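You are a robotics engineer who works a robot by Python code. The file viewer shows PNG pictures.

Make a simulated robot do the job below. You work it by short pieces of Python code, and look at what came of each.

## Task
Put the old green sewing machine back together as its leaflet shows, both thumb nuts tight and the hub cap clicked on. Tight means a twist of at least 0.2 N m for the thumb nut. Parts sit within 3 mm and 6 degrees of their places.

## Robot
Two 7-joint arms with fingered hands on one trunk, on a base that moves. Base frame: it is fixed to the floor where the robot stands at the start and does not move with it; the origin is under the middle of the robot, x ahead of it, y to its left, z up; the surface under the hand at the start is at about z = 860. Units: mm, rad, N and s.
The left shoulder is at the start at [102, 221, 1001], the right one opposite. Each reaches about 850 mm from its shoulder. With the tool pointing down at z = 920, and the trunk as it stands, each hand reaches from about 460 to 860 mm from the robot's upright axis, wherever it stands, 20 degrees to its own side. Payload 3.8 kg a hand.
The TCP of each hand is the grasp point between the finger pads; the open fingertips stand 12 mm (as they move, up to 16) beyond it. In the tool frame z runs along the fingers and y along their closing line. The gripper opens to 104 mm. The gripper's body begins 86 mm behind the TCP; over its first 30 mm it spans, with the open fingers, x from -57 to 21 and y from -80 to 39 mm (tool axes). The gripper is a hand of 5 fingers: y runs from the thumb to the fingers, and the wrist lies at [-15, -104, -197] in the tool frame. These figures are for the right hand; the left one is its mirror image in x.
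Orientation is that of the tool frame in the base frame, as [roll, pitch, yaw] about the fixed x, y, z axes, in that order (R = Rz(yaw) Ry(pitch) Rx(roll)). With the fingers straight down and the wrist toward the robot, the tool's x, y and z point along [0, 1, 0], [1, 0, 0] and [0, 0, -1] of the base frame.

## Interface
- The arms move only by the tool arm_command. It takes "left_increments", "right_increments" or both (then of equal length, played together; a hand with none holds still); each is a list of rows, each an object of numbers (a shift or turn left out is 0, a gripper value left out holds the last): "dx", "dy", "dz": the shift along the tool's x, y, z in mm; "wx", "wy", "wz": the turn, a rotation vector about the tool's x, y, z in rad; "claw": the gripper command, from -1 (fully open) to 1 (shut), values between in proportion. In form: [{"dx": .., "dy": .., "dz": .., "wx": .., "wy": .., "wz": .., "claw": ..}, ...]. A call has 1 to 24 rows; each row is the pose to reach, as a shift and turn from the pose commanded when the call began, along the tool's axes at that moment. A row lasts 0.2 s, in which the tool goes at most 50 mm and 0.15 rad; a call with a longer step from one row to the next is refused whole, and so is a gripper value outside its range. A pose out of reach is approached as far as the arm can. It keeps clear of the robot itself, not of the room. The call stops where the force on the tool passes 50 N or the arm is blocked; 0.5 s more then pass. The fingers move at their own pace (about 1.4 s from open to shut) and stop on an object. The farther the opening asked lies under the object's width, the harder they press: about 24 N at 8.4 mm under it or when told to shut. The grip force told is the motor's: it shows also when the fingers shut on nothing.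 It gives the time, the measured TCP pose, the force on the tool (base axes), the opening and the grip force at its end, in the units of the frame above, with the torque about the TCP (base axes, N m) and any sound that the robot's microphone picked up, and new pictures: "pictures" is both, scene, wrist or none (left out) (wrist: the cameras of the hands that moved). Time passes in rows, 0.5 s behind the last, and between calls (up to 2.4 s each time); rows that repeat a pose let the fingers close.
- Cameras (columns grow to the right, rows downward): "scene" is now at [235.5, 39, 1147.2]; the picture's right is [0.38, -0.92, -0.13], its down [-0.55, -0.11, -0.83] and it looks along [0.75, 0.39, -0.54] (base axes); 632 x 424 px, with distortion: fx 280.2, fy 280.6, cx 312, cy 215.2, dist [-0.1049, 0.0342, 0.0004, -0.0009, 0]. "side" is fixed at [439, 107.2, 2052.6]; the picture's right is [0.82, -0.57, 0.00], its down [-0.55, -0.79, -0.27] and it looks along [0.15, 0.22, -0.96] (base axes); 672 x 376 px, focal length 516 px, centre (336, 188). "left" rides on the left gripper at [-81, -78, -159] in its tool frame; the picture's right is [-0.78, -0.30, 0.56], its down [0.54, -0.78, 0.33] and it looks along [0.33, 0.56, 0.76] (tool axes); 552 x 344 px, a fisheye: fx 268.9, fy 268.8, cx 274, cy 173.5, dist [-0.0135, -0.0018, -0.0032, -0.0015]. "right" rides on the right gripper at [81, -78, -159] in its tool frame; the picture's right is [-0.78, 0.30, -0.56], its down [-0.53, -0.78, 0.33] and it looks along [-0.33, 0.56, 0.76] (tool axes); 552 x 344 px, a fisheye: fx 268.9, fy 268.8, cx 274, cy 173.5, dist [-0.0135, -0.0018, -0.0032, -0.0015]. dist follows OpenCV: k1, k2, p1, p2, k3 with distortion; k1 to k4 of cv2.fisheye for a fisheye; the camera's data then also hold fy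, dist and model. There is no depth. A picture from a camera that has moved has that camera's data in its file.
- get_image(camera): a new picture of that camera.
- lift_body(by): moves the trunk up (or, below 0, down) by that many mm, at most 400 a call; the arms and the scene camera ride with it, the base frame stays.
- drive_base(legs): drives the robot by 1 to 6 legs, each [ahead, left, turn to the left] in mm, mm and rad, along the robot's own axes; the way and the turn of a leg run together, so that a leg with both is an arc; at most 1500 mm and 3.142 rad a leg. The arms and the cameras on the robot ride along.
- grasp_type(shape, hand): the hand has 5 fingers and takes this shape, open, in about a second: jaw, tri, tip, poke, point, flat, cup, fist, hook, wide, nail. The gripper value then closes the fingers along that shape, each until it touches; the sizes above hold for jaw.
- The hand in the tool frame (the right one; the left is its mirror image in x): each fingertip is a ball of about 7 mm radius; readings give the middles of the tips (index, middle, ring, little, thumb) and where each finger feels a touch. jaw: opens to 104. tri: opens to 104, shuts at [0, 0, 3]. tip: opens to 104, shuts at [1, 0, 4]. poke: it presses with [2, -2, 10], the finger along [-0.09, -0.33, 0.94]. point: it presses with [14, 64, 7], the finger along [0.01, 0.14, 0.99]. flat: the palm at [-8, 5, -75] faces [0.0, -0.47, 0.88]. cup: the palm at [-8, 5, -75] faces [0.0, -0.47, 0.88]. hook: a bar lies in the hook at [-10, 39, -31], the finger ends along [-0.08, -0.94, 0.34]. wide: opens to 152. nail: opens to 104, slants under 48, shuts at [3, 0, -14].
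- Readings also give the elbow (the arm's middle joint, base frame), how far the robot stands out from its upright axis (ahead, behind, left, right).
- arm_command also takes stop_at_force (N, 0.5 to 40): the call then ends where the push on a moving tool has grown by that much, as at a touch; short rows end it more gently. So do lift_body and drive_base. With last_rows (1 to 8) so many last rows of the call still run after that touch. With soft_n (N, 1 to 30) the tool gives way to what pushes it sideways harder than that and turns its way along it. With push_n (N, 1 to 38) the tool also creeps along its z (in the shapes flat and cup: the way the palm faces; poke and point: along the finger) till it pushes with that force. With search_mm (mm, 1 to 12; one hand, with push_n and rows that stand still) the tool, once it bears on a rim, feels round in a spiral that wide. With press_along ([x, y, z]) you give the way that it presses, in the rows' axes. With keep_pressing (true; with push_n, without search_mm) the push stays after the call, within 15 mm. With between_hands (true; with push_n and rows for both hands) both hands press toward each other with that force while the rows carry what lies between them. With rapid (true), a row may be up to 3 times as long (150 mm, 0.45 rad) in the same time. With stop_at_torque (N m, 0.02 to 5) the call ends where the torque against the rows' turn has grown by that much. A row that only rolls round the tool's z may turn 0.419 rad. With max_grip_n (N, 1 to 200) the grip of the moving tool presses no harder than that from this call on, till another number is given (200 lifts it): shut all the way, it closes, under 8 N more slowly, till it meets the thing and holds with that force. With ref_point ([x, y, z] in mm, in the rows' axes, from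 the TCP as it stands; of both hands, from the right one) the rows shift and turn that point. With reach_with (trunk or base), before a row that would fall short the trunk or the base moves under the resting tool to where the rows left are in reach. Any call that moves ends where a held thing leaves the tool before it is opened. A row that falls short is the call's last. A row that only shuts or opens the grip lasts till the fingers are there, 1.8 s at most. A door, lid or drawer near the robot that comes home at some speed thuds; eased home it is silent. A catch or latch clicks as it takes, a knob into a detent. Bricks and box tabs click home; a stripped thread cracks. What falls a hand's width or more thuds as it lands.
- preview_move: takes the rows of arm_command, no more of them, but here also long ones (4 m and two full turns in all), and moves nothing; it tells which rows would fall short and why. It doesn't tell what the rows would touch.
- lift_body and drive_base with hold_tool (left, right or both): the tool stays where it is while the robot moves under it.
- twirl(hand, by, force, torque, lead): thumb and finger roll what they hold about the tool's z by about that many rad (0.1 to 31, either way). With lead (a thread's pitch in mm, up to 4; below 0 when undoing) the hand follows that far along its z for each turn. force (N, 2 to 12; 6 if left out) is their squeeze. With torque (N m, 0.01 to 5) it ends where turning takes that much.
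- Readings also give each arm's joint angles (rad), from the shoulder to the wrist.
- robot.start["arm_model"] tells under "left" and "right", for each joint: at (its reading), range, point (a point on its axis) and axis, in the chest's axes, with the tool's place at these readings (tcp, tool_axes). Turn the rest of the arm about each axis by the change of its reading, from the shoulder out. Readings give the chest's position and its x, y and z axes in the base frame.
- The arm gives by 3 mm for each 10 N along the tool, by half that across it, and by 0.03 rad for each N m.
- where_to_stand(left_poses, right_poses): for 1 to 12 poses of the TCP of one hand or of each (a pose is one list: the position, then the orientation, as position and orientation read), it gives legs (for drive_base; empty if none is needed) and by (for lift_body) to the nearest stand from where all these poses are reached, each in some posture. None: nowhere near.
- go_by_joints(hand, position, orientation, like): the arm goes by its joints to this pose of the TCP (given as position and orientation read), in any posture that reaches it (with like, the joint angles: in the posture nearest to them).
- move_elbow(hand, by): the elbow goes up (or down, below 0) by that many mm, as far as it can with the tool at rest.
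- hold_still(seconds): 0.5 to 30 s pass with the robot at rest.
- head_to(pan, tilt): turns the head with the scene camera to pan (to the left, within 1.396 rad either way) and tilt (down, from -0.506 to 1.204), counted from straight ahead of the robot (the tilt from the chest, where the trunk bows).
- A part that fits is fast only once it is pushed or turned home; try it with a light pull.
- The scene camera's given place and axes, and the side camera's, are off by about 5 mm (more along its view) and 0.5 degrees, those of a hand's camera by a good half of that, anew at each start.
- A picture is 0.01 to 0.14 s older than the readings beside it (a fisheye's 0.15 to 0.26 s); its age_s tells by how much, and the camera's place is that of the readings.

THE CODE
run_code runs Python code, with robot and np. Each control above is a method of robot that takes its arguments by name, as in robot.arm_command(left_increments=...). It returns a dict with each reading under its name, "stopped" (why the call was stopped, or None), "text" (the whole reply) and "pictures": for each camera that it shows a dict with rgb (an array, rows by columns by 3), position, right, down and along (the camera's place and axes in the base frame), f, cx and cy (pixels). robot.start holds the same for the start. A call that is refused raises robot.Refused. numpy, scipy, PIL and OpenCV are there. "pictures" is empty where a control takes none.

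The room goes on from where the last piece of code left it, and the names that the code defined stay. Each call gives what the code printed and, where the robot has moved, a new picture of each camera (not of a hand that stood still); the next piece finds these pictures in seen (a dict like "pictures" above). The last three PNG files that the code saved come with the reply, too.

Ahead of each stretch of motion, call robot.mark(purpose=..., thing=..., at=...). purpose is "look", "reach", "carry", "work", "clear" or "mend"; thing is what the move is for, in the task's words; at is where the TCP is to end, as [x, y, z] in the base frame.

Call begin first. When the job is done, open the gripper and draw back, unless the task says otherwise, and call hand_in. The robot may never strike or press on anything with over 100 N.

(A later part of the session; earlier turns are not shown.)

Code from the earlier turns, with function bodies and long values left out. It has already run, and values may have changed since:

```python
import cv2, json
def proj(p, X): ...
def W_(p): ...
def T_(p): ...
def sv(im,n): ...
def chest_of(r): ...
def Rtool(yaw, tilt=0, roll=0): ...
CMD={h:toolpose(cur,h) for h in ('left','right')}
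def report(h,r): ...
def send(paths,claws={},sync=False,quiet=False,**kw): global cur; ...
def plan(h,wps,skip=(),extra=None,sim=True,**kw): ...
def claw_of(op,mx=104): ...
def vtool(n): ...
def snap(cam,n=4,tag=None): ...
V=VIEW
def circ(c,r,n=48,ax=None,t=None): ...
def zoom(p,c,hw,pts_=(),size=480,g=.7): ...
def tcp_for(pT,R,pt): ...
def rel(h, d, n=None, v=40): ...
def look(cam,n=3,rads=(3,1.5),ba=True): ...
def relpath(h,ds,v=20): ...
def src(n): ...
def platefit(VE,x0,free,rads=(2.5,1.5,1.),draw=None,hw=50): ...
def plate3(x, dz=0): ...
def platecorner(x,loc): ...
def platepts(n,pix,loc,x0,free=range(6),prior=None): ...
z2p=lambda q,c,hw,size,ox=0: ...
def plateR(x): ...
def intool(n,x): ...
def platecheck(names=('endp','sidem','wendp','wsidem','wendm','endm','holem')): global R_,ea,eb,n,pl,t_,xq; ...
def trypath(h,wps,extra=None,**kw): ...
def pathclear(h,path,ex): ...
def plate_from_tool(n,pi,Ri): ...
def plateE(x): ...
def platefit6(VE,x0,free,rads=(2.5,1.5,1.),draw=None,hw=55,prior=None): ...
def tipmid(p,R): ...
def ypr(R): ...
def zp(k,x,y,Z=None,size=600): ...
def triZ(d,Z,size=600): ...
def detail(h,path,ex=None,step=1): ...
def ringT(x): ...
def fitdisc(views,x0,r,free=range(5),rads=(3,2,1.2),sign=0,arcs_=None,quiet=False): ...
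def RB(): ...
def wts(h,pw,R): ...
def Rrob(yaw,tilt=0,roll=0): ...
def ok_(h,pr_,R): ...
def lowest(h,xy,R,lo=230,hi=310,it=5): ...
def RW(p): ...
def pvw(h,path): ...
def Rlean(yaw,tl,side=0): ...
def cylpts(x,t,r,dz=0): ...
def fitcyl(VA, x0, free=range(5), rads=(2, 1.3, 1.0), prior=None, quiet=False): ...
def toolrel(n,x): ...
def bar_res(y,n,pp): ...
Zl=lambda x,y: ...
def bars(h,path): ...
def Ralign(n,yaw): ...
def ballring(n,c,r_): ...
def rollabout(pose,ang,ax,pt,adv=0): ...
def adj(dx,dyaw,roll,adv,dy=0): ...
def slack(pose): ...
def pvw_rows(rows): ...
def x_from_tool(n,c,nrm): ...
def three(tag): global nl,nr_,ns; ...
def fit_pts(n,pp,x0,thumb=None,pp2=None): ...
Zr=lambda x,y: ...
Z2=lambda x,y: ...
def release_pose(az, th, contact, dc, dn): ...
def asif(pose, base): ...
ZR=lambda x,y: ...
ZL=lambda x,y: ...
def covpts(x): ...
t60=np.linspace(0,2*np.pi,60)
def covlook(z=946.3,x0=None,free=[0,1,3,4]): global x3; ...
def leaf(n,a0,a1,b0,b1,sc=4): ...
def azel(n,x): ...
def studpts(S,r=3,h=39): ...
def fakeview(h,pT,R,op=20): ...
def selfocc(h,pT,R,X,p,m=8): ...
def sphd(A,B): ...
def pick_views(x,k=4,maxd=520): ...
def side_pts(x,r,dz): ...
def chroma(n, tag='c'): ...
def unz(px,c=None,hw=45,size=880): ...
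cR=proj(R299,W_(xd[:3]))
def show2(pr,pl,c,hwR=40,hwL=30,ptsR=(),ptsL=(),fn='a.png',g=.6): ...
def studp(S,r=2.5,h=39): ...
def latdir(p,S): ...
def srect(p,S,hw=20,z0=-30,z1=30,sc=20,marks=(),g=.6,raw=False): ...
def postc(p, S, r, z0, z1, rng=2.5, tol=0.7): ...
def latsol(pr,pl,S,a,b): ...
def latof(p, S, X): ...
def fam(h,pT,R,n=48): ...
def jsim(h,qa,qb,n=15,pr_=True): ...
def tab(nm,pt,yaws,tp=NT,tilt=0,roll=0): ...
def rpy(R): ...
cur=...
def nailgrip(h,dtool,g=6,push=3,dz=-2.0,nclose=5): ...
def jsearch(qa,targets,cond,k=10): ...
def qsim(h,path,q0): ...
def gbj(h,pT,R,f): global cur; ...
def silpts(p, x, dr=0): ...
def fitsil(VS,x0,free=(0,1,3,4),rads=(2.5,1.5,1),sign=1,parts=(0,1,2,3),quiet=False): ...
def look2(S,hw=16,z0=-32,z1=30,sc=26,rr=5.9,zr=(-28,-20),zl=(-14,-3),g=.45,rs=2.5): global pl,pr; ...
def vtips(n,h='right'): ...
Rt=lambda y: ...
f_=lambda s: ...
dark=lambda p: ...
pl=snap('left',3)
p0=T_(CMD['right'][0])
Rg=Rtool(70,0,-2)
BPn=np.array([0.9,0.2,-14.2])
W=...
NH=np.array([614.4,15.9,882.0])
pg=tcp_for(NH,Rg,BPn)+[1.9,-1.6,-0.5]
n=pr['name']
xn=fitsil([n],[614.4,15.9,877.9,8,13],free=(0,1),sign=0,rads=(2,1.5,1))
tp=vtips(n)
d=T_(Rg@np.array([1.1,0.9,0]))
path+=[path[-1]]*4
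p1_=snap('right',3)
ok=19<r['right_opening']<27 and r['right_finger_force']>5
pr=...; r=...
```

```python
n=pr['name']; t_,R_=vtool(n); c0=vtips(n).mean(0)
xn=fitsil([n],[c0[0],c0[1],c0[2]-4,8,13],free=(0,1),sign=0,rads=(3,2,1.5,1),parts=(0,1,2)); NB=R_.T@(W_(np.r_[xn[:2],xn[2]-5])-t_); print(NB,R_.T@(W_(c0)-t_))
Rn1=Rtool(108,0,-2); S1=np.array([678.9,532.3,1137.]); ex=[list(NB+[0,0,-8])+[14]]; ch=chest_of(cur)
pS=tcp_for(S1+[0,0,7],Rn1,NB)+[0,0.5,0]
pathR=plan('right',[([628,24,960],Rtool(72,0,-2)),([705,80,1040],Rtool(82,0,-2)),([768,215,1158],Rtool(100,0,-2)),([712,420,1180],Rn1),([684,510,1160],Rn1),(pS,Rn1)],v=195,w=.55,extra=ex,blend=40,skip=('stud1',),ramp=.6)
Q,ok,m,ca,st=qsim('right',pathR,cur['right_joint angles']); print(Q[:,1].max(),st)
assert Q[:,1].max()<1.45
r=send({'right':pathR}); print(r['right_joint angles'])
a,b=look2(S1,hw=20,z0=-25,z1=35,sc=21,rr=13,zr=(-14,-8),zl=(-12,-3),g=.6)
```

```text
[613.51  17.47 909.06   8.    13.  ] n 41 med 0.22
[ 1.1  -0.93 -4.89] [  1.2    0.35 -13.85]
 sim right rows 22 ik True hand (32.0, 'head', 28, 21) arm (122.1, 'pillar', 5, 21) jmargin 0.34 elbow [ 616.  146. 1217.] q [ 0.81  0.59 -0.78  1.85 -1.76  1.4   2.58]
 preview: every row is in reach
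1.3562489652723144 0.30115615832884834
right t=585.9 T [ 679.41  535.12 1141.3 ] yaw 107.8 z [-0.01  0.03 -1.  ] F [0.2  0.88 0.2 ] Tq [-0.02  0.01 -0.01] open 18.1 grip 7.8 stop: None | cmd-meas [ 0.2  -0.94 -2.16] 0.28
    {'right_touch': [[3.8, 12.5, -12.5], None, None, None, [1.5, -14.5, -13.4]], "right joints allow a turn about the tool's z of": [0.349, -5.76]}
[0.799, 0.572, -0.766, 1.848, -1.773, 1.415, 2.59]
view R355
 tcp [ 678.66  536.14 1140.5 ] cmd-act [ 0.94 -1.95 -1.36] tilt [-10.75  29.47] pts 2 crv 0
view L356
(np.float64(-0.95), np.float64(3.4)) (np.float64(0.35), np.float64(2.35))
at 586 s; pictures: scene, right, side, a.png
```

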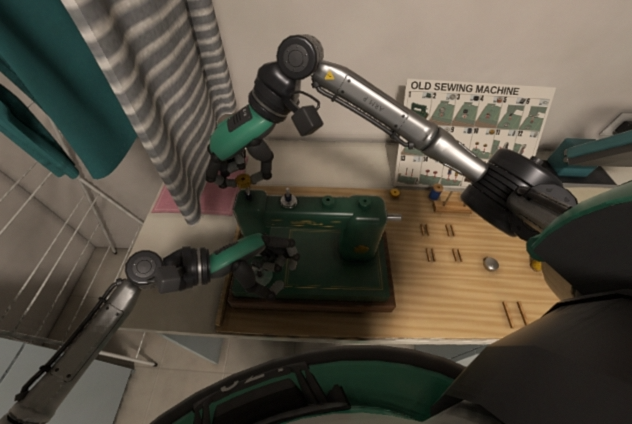

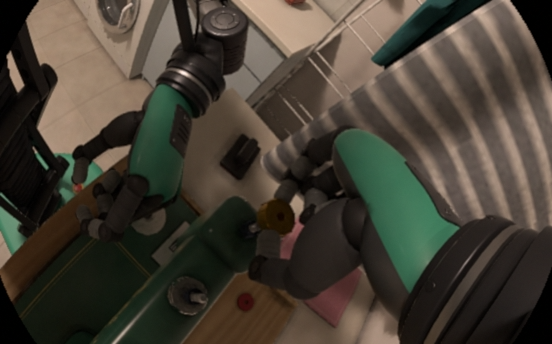

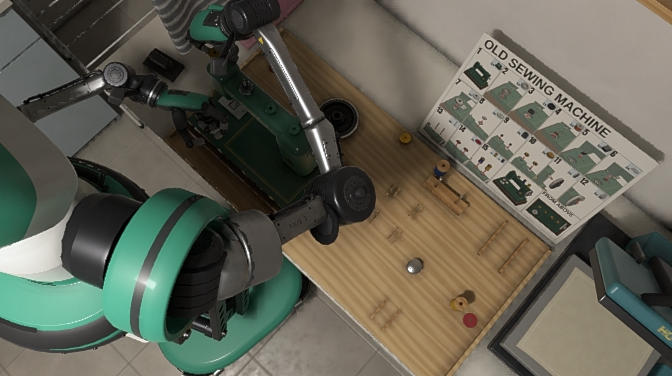

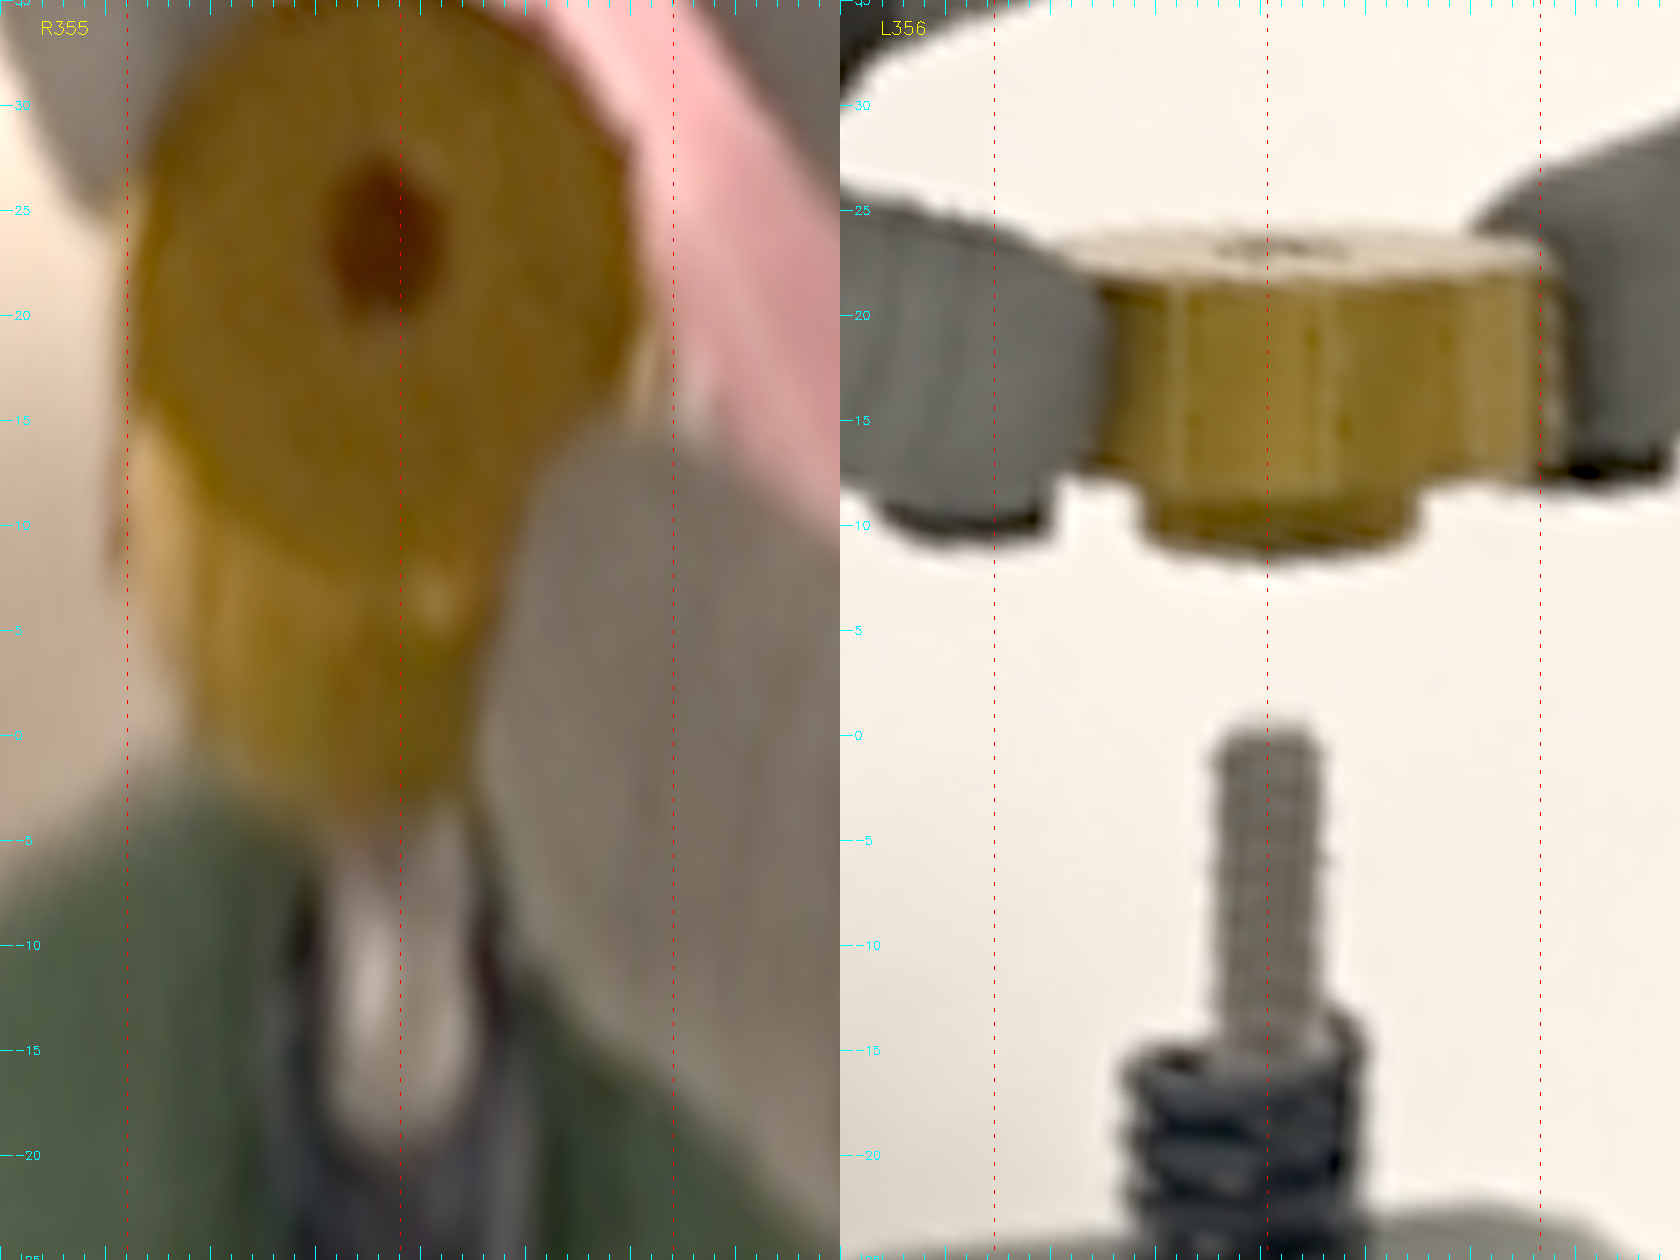

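```python
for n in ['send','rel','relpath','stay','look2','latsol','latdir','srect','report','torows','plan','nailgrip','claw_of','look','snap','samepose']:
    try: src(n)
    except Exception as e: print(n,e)
report(cur) if False else None
print(CMD)
```

```text
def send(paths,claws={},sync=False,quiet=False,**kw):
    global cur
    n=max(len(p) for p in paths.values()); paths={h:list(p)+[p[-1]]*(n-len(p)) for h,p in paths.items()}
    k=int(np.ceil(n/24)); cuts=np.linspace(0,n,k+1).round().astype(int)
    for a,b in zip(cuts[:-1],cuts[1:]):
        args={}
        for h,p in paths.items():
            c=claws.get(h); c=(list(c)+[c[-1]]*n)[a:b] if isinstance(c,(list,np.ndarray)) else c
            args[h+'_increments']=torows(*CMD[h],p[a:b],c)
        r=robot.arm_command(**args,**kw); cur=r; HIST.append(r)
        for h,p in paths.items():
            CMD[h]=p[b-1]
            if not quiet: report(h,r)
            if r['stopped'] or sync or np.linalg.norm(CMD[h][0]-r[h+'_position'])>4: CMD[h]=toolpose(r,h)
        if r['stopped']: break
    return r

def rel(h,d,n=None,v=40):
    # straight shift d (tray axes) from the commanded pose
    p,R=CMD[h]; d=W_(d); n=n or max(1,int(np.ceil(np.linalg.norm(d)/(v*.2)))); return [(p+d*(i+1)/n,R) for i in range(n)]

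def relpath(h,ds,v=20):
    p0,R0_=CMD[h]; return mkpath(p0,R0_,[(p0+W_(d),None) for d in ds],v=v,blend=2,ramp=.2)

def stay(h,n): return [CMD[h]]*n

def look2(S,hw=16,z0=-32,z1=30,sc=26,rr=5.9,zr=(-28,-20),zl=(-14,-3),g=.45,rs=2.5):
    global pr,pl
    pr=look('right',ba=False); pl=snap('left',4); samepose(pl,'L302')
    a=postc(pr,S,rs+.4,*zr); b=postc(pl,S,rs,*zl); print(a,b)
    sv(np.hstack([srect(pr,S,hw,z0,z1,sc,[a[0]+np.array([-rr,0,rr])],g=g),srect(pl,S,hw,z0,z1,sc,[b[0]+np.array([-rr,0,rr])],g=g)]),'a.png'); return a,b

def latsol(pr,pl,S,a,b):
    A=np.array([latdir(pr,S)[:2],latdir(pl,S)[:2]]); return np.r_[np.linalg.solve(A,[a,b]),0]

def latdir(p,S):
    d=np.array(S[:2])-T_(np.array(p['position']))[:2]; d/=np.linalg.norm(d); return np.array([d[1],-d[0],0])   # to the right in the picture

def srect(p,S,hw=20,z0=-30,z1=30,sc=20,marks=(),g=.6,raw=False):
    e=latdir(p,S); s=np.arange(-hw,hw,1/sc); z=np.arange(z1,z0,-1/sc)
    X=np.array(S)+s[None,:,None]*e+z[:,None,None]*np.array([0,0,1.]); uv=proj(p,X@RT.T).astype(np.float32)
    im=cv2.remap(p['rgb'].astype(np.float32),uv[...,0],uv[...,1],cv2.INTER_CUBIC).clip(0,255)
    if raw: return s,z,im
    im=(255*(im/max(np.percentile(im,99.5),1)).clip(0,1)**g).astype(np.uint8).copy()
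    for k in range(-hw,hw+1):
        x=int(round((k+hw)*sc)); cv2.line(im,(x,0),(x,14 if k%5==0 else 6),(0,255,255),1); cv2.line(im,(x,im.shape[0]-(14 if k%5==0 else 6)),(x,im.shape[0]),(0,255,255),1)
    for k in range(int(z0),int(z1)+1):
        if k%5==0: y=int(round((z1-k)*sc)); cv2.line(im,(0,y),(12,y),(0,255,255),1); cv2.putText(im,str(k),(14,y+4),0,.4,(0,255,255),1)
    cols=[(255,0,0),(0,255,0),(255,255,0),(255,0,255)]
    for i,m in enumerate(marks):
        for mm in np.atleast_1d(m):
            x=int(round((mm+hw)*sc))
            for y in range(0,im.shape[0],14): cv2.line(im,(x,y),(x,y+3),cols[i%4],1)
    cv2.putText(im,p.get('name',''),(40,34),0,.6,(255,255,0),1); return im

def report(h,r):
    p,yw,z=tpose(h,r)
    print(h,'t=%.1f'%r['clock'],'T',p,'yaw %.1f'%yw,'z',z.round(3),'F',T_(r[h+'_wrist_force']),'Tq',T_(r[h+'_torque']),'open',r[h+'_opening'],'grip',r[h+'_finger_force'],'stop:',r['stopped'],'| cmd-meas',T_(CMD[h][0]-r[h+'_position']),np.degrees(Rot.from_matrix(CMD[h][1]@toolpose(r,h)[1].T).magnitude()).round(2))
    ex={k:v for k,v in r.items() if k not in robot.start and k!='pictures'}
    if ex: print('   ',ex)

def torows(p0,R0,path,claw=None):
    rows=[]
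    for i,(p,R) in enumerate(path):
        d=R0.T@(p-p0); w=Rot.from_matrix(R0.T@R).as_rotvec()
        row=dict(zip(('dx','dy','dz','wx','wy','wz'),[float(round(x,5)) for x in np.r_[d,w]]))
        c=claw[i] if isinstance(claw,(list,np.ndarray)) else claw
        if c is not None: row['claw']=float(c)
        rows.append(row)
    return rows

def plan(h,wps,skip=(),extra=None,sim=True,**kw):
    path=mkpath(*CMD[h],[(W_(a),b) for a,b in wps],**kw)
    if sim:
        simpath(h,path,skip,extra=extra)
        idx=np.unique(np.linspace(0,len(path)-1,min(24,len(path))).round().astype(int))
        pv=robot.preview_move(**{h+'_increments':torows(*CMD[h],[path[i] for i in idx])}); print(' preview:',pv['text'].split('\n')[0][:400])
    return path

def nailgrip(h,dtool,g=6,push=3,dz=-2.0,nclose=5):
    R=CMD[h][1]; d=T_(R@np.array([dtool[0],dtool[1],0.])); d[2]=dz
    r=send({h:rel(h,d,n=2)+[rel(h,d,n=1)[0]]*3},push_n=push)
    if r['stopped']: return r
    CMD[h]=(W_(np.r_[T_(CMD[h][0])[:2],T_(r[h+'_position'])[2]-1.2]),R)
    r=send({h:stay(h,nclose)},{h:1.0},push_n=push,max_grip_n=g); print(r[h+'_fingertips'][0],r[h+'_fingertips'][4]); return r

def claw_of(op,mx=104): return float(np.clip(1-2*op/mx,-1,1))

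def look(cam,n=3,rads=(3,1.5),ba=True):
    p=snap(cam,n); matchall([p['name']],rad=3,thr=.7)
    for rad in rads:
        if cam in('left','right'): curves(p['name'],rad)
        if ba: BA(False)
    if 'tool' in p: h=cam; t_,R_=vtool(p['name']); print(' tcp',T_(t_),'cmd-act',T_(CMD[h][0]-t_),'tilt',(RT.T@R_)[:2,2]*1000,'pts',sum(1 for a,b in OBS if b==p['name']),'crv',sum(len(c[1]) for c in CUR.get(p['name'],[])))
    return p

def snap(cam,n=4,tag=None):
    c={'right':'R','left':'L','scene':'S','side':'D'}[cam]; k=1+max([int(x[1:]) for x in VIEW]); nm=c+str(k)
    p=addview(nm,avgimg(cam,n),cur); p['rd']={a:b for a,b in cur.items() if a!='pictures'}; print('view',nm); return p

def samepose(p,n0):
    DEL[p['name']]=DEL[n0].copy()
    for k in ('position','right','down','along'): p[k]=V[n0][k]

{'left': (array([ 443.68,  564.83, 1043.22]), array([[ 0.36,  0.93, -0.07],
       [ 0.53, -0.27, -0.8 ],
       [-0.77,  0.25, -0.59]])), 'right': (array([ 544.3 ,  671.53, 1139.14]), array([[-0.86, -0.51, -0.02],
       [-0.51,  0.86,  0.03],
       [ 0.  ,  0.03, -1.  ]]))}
at 586 s; pictures: none, as the robot has not moved
```

```python
print(cur['text'])
a,b=look2(S1)
print(latsol(pr,pl,S1,.65,-.6))
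sv(np.hstack([cv2.resize(pr['rgb'].astype(np.uint8),None,fx=1.6,fy=1.6),cv2.resize(pl['rgb'].astype(np.uint8),None,fx=1.6,fy=1.6)]),'b.png')
```

```text
clock: 585.9
left_position: [442.0, 562.3, 1042.6]
left_orientation: [2.748, 0.874, 0.977]
left_wrist_force: [0.6, -0.3, 0.6]
left_torque: [0.0, 0.0, -0.03]
left_opening: 23.1
left_finger_force: 0.1
left_shape: nail
left_fingertips: [[-2.4, 19.4, -13.1], [7.5, -4.1, -47.6], [24.7, -7.1, -55.1], [36.5, -8.1, -63.0], [-2.0, -18.6, -15.3]]
left_joint angles: [0.176, 0.586, -0.74, 1.908, 1.651, -0.904, -0.286]
left_elbow: [37.3, 799.2, 1132.2]
right_position: [543.9, 672.4, 1141.3]
right_orientation: [3.11, -0.002, -2.607]
right_wrist_force: [0.0, 0.9, 0.2]
right_torque: [-0.02, 0.01, -0.01]
right_opening: 18.1
right_finger_force: 7.8
right_shape: nail
right_fingertips: [[3.2, 15.8, -13.2], [-7.4, -2.1, -58.5], [-24.9, -4.2, -64.5], [-36.6, -4.7, -70.2], [2.3, -19.4, -14.0]]
right_touch: [[3.8, 12.5, -12.5], -, -, -, [1.5, -14.5, -13.4]]
right_joint angles: [0.799, 0.572, -0.766, 1.848, -1.773, 1.415, 2.59]
right_elbow: [566.9, 281.5, 1214.4]
right joints allow a turn about the tool's z of: [0.349, -5.76]
trunk travel left (down, up): [-449.0, 7.0]
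robot x, y, heading: [185.2, 458.4, 0.619]
stands out: [479.0, 358.0, 443.0, 439.0]
chest position: [163.1, 440.5, 1378.6]
chest axes: [[0.8174, 0.5761, -0.0006], [-0.5761, 0.8174, 0.0], [0.0005, 0.0003, 1.0]]
head pan, tilt: [-0.351, 0.948]
view R357
 tcp [ 678.66  536.14 1140.5 ] cmd-act [ 0.94 -1.95 -1.36] tilt [-10.75  29.47] pts 2 crv 0
view L358
(np.float64(1.55), np.float64(3.55)) (np.float64(0.35), np.float64(2.3))
[0.93 0.41 0.  ]
at 586 s; pictures: a.png, b.png
```

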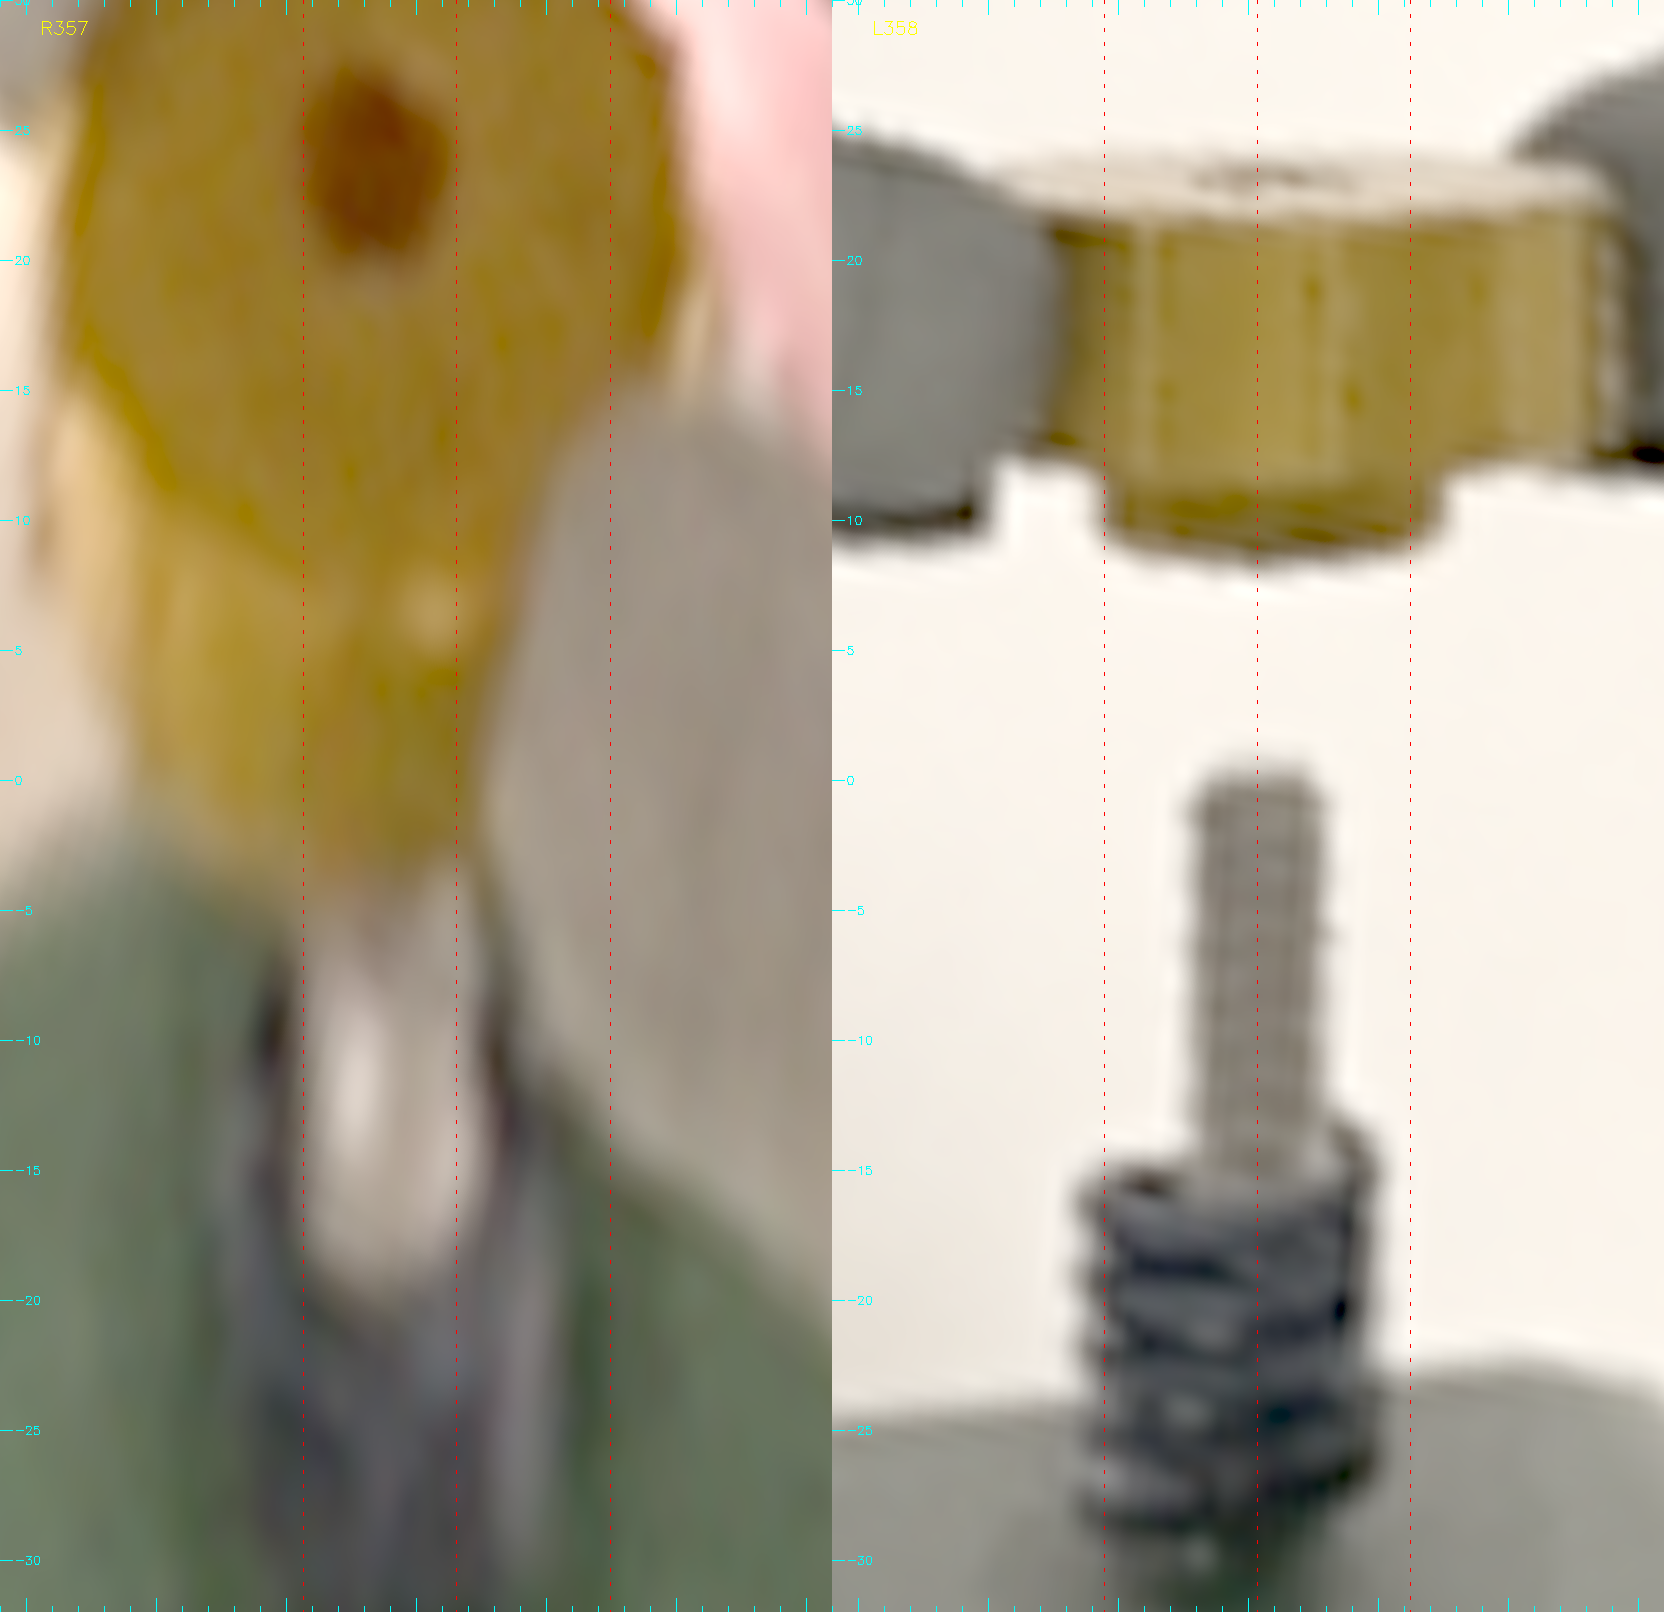

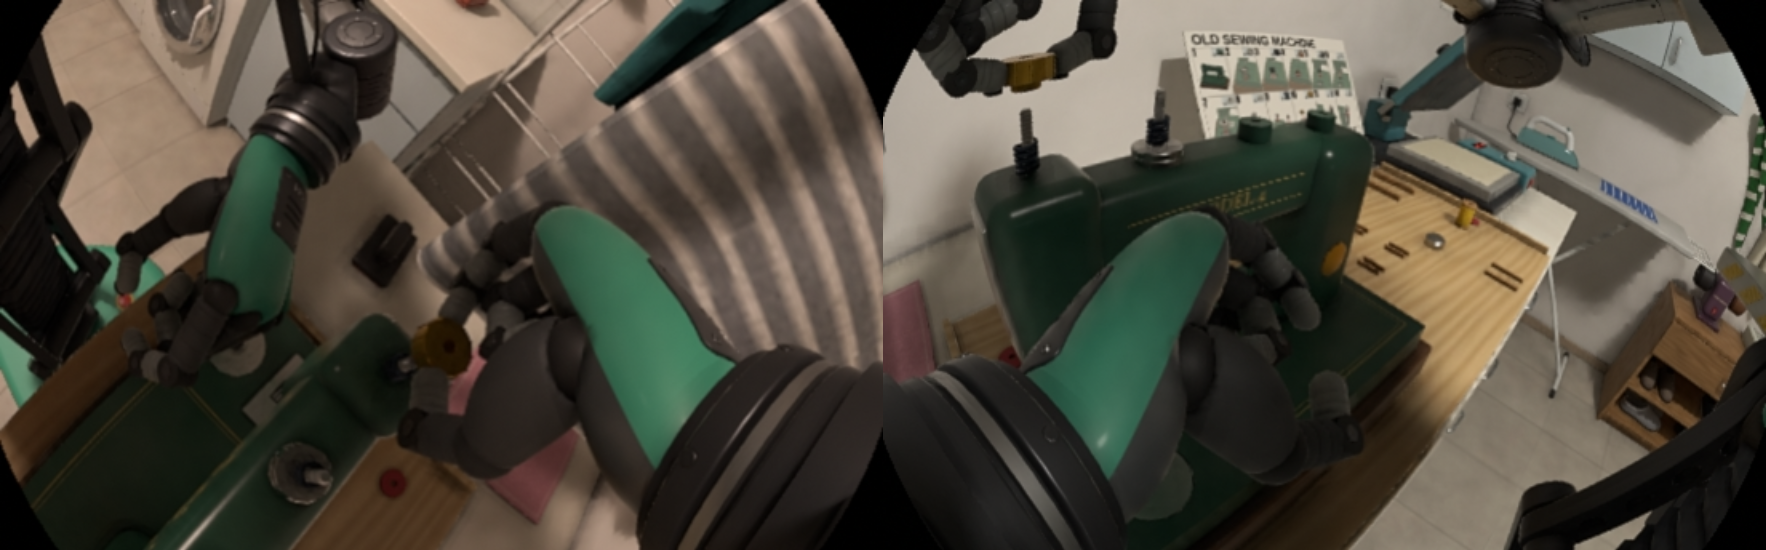

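```python
robot.mark(purpose='carry',thing='thumb nut',at=[float(x) for x in W_([679.6,536.5,1129])])
r=send({'right':relpath('right',[(0.93,0.41,-3),(0.93,0.41,-7)],v=15)},stop_at_force=3)
a,b=look2(S1)
```

```text
right t=587.0 T [ 681.08  536.18 1133.  ] yaw 107.8 z [-0.01  0.03 -1.  ] F [-0.34 -0.13 -0.2 ] Tq [0. 0. 0.] open 18.1 grip 7.0 stop: None | cmd-meas [-0.55 -1.58 -0.86] 0.26
    {'right_touch': [[3.4, 12.8, -13.1], None, None, None, [2.0, -13.9, -14.6]], "right joints allow a turn about the tool's z of": [0.349, -5.76]}
view R359
 tcp [ 680.27  536.16 1132.14] cmd-act [ 0.26 -1.57  0.01] tilt [-10.55  30.23] pts 2 crv 0
view L360
(np.float64(1.75), np.float64(3.0)) (np.float64(0.3), np.float64(2.3))
at 587 s; pictures: scene, right, side, a.png
```

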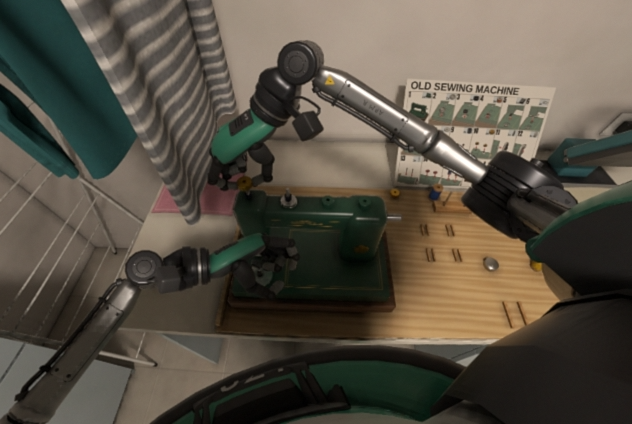

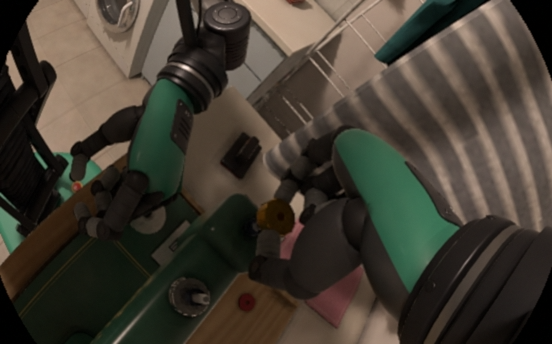

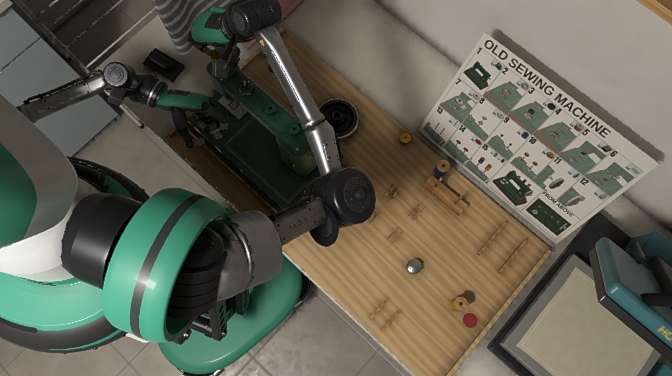

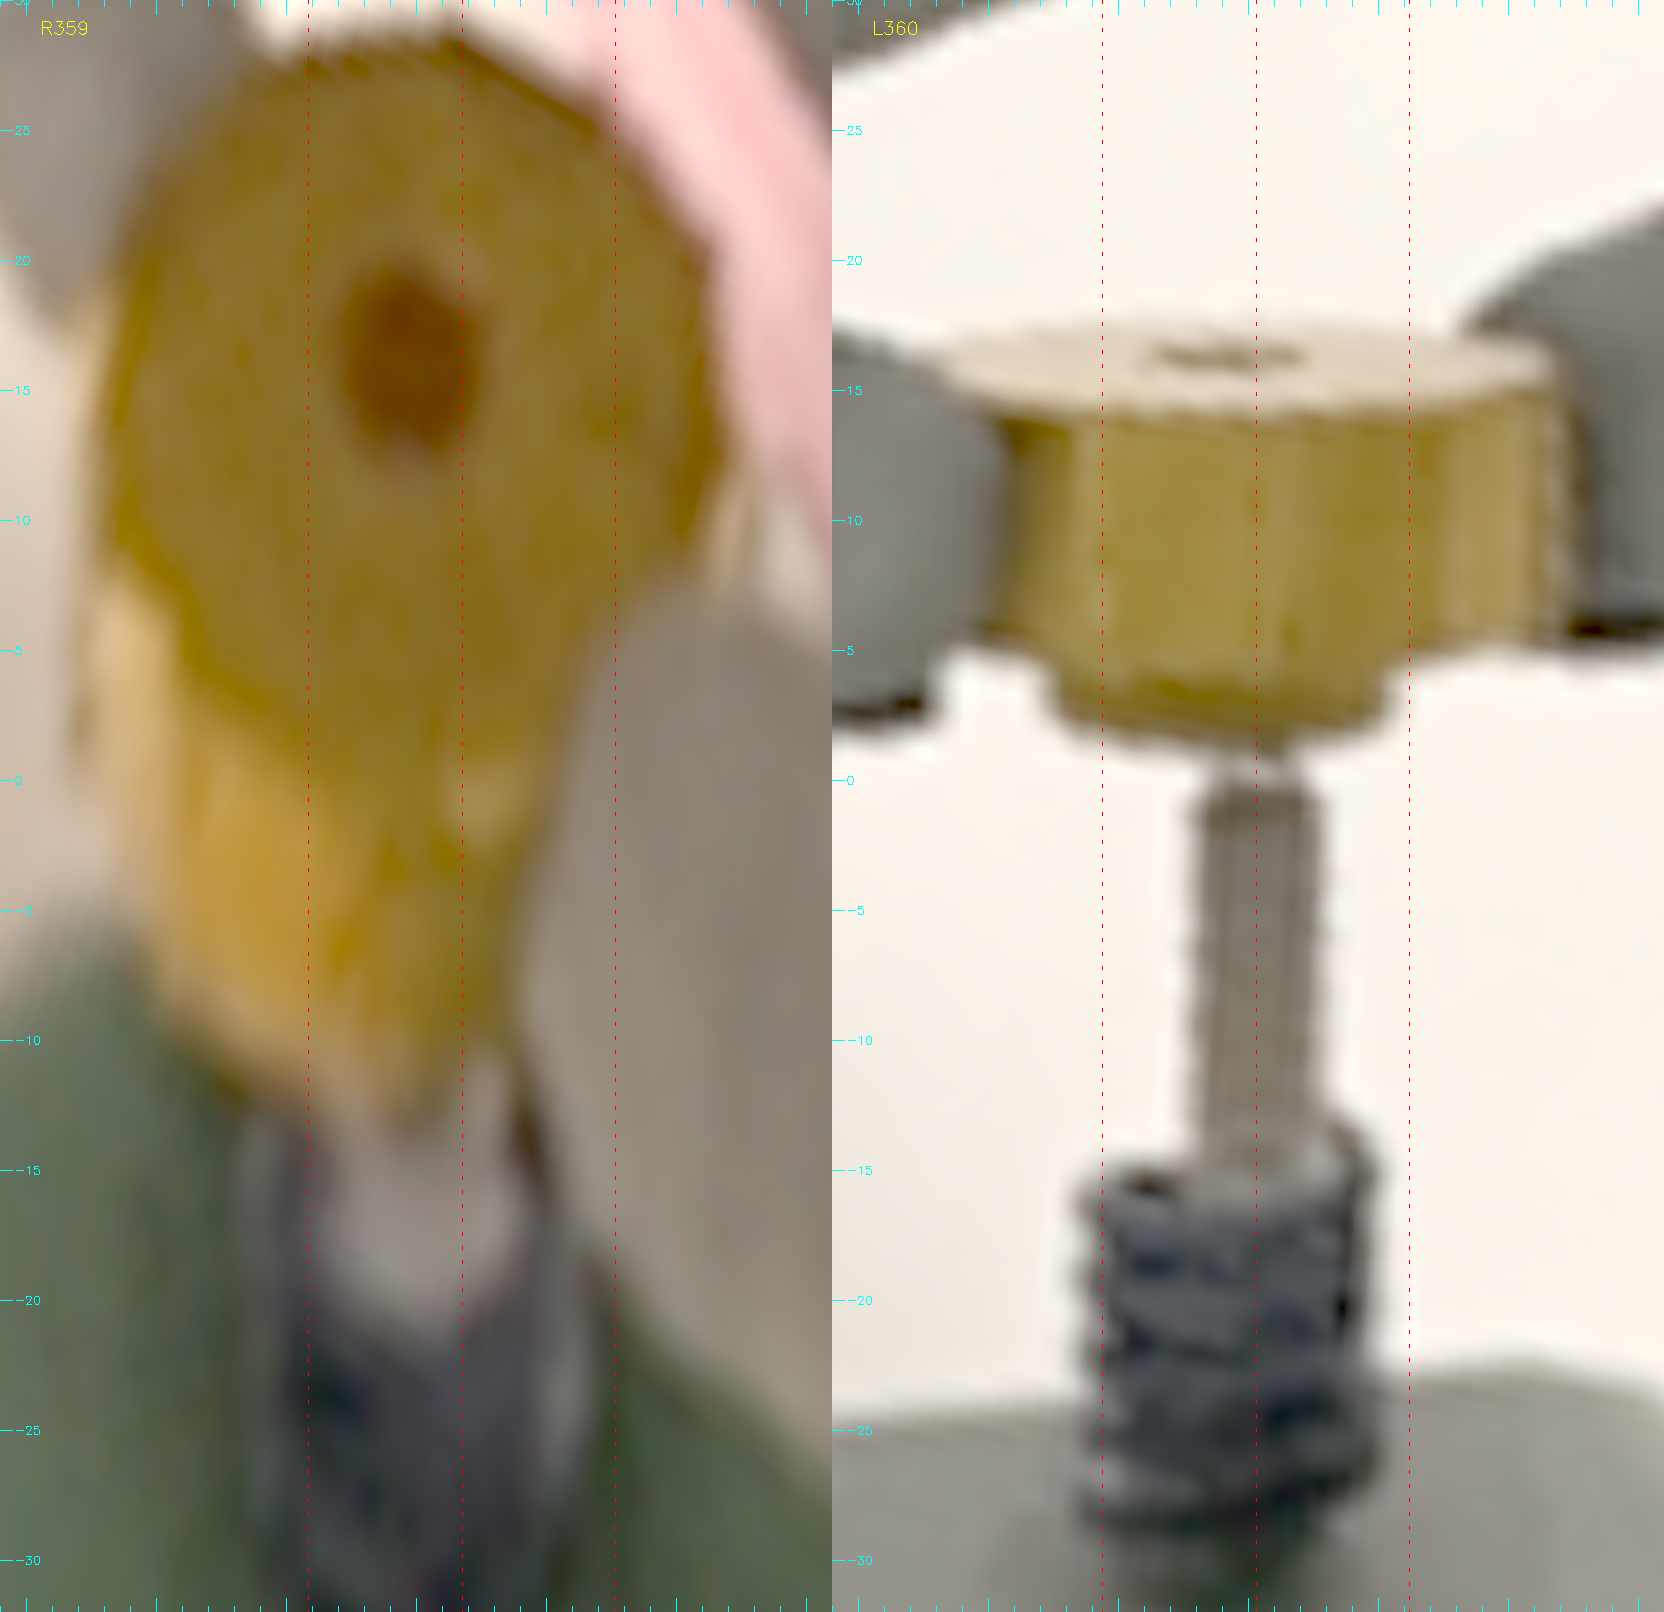

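```python
d=latsol(pr,pl,S1,.3,1.4); print(d)
d=d*.8
r=send({'right':rel('right',[d[0],d[1],-.3],n=2)+rel('right',[d[0],d[1],-.3],n=1)})
a,b=look2(S1)
```

```text
[-0.33 -1.36  0.  ]
right t=587.6 T [ 679.91  534.19 1132.3 ] yaw 107.8 z [-0.01  0.03 -1.  ] F [ 0.15 -0.24 -0.6 ] Tq [-0.   -0.02  0.02] open 18.1 grip 7.5 stop: None | cmd-meas [ 0.36 -0.68 -0.46] 0.26
    {'right_touch': [[3.1, 12.1, -12.6], None, None, None, [2.3, -14.7, -14.2]], "right joints allow a turn about the tool's z of": [0.349, -5.76]}
view R361
 tcp [ 678.92  534.69 1131.83] cmd-act [ 1.35 -1.19  0.01] tilt [-10.24  30.53] pts 2 crv 0
view L362
(np.float64(0.75), np.float64(3.55)) (np.float64(0.25), np.float64(2.3))
at 588 s; pictures: scene, side, a.png
```

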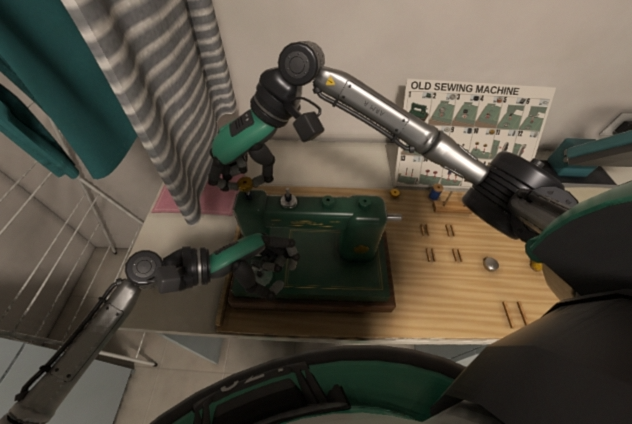

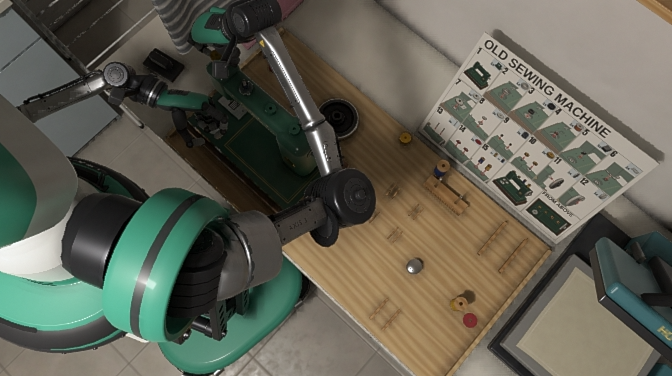

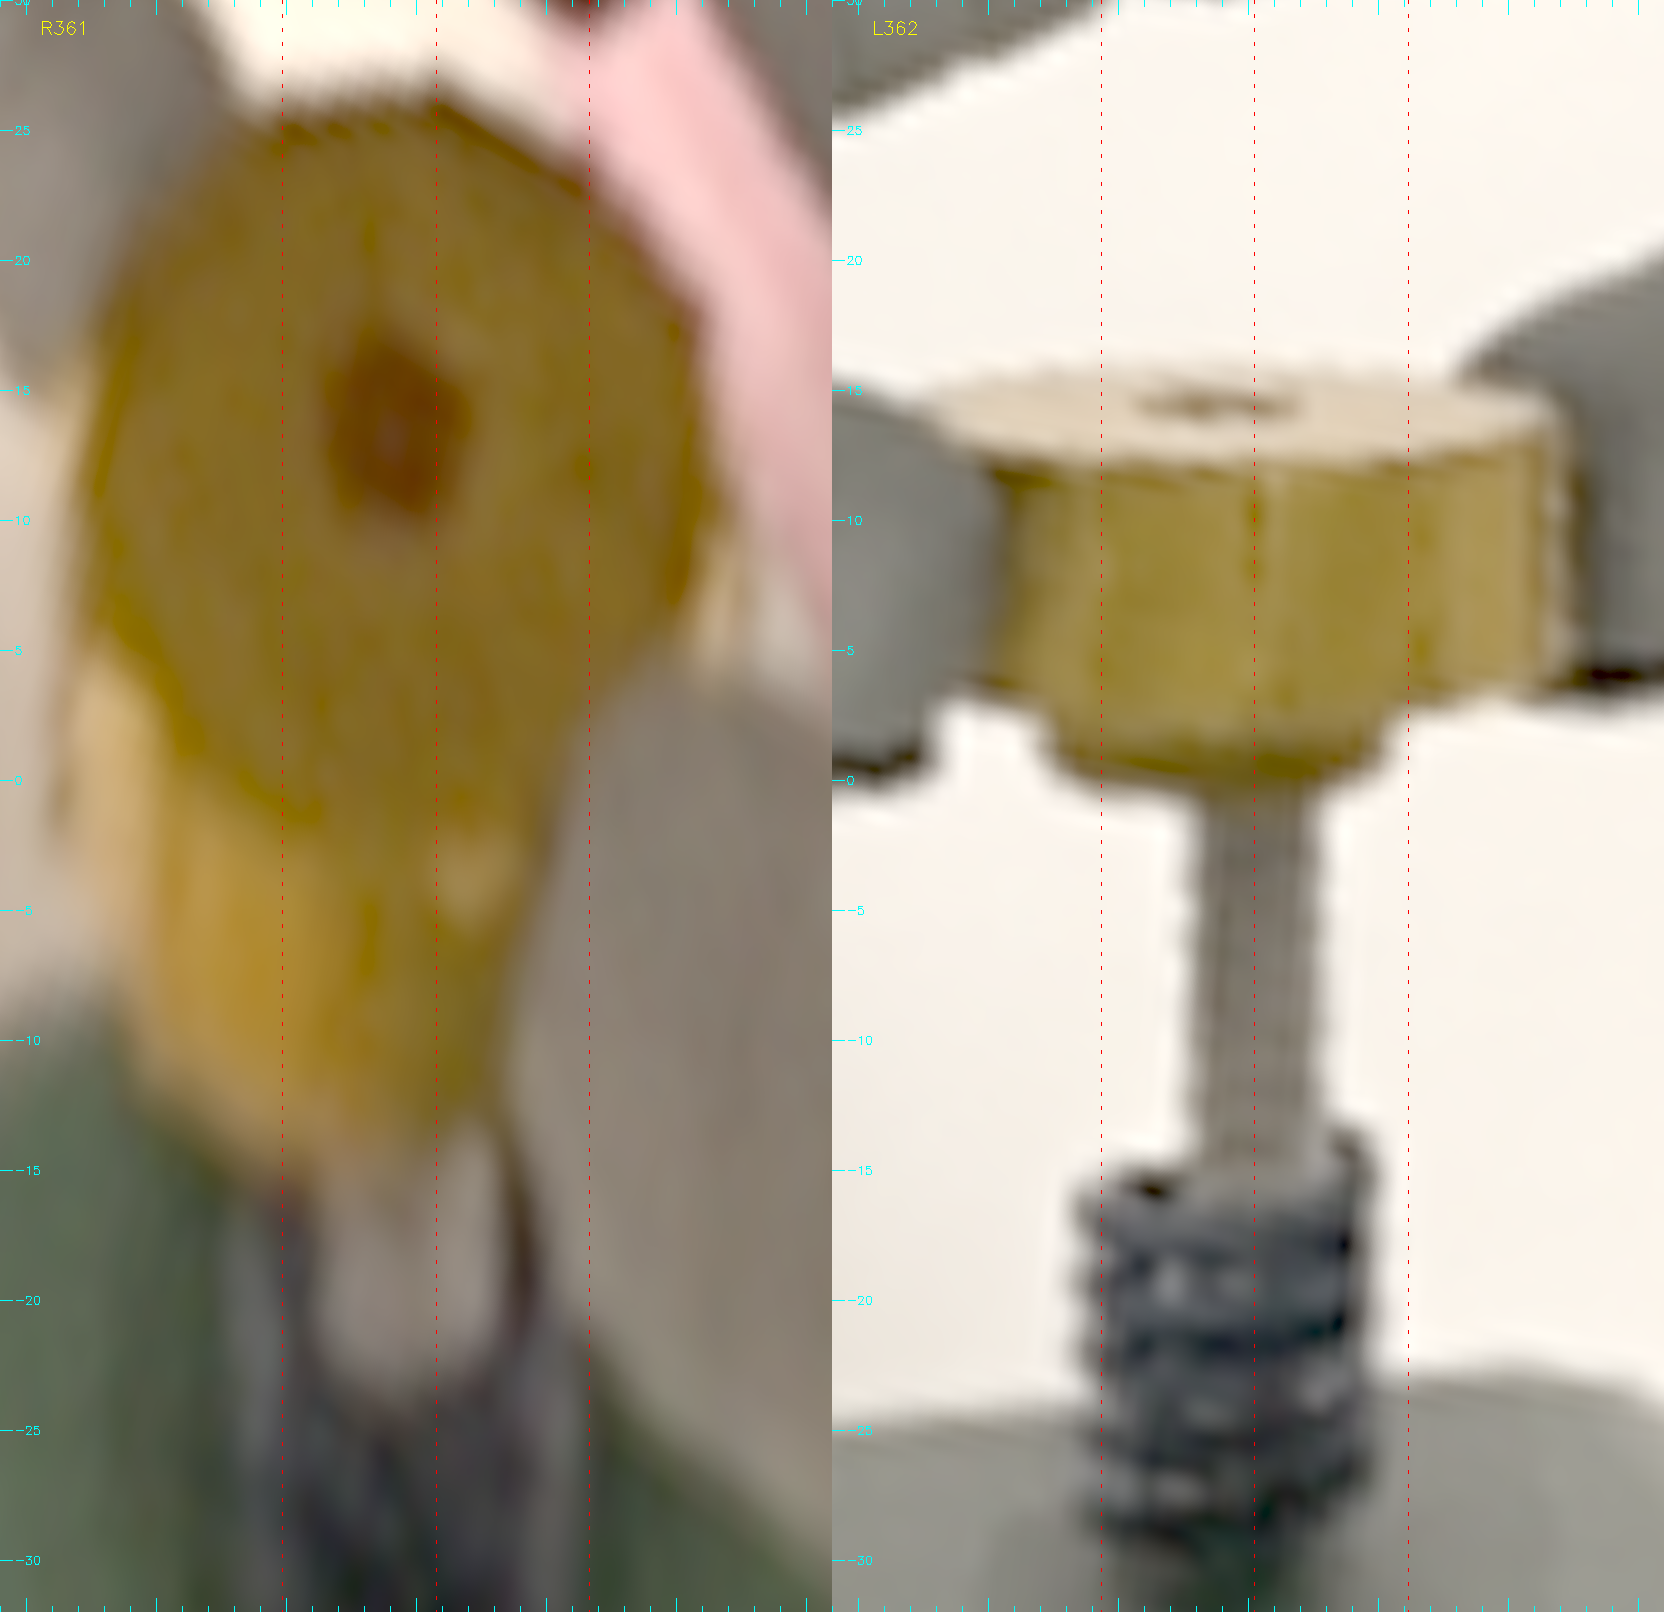

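```python
d=latsol(pr,pl,S1,.5,1.6); print(d)
r=send({'right':rel('right',[d[0],d[1],.3],n=2)+rel('right',[d[0],d[1],.3],n=1)})
a,b=look2(S1)
```

```text
[-0.23 -1.59  0.  ]
right t=588.3 T [ 679.03  533.47 1133.2 ] yaw 107.8 z [-0.01  0.03 -1.  ] F [-0.85 -0.12  0.  ] Tq [-0.01  0.02  0.02] open 18.1 grip 7.9 stop: None | cmd-meas [ 1.02 -1.55 -1.06] 0.19
    {'right_touch': [[2.8, 12.0, -13.5], None, None, None, [2.0, -14.0, -14.1]], "right joints allow a turn about the tool's z of": [0.349, -5.76]}
view R363
 tcp [ 679.47  533.8  1132.81] cmd-act [ 0.58 -1.88 -0.67] tilt [-10.    31.06] pts 2 crv 0
view L364
(np.float64(2.15), np.float64(2.45)) (np.float64(0.3), np.float64(2.3))
at 588 s; pictures: scene, side, a.png
```

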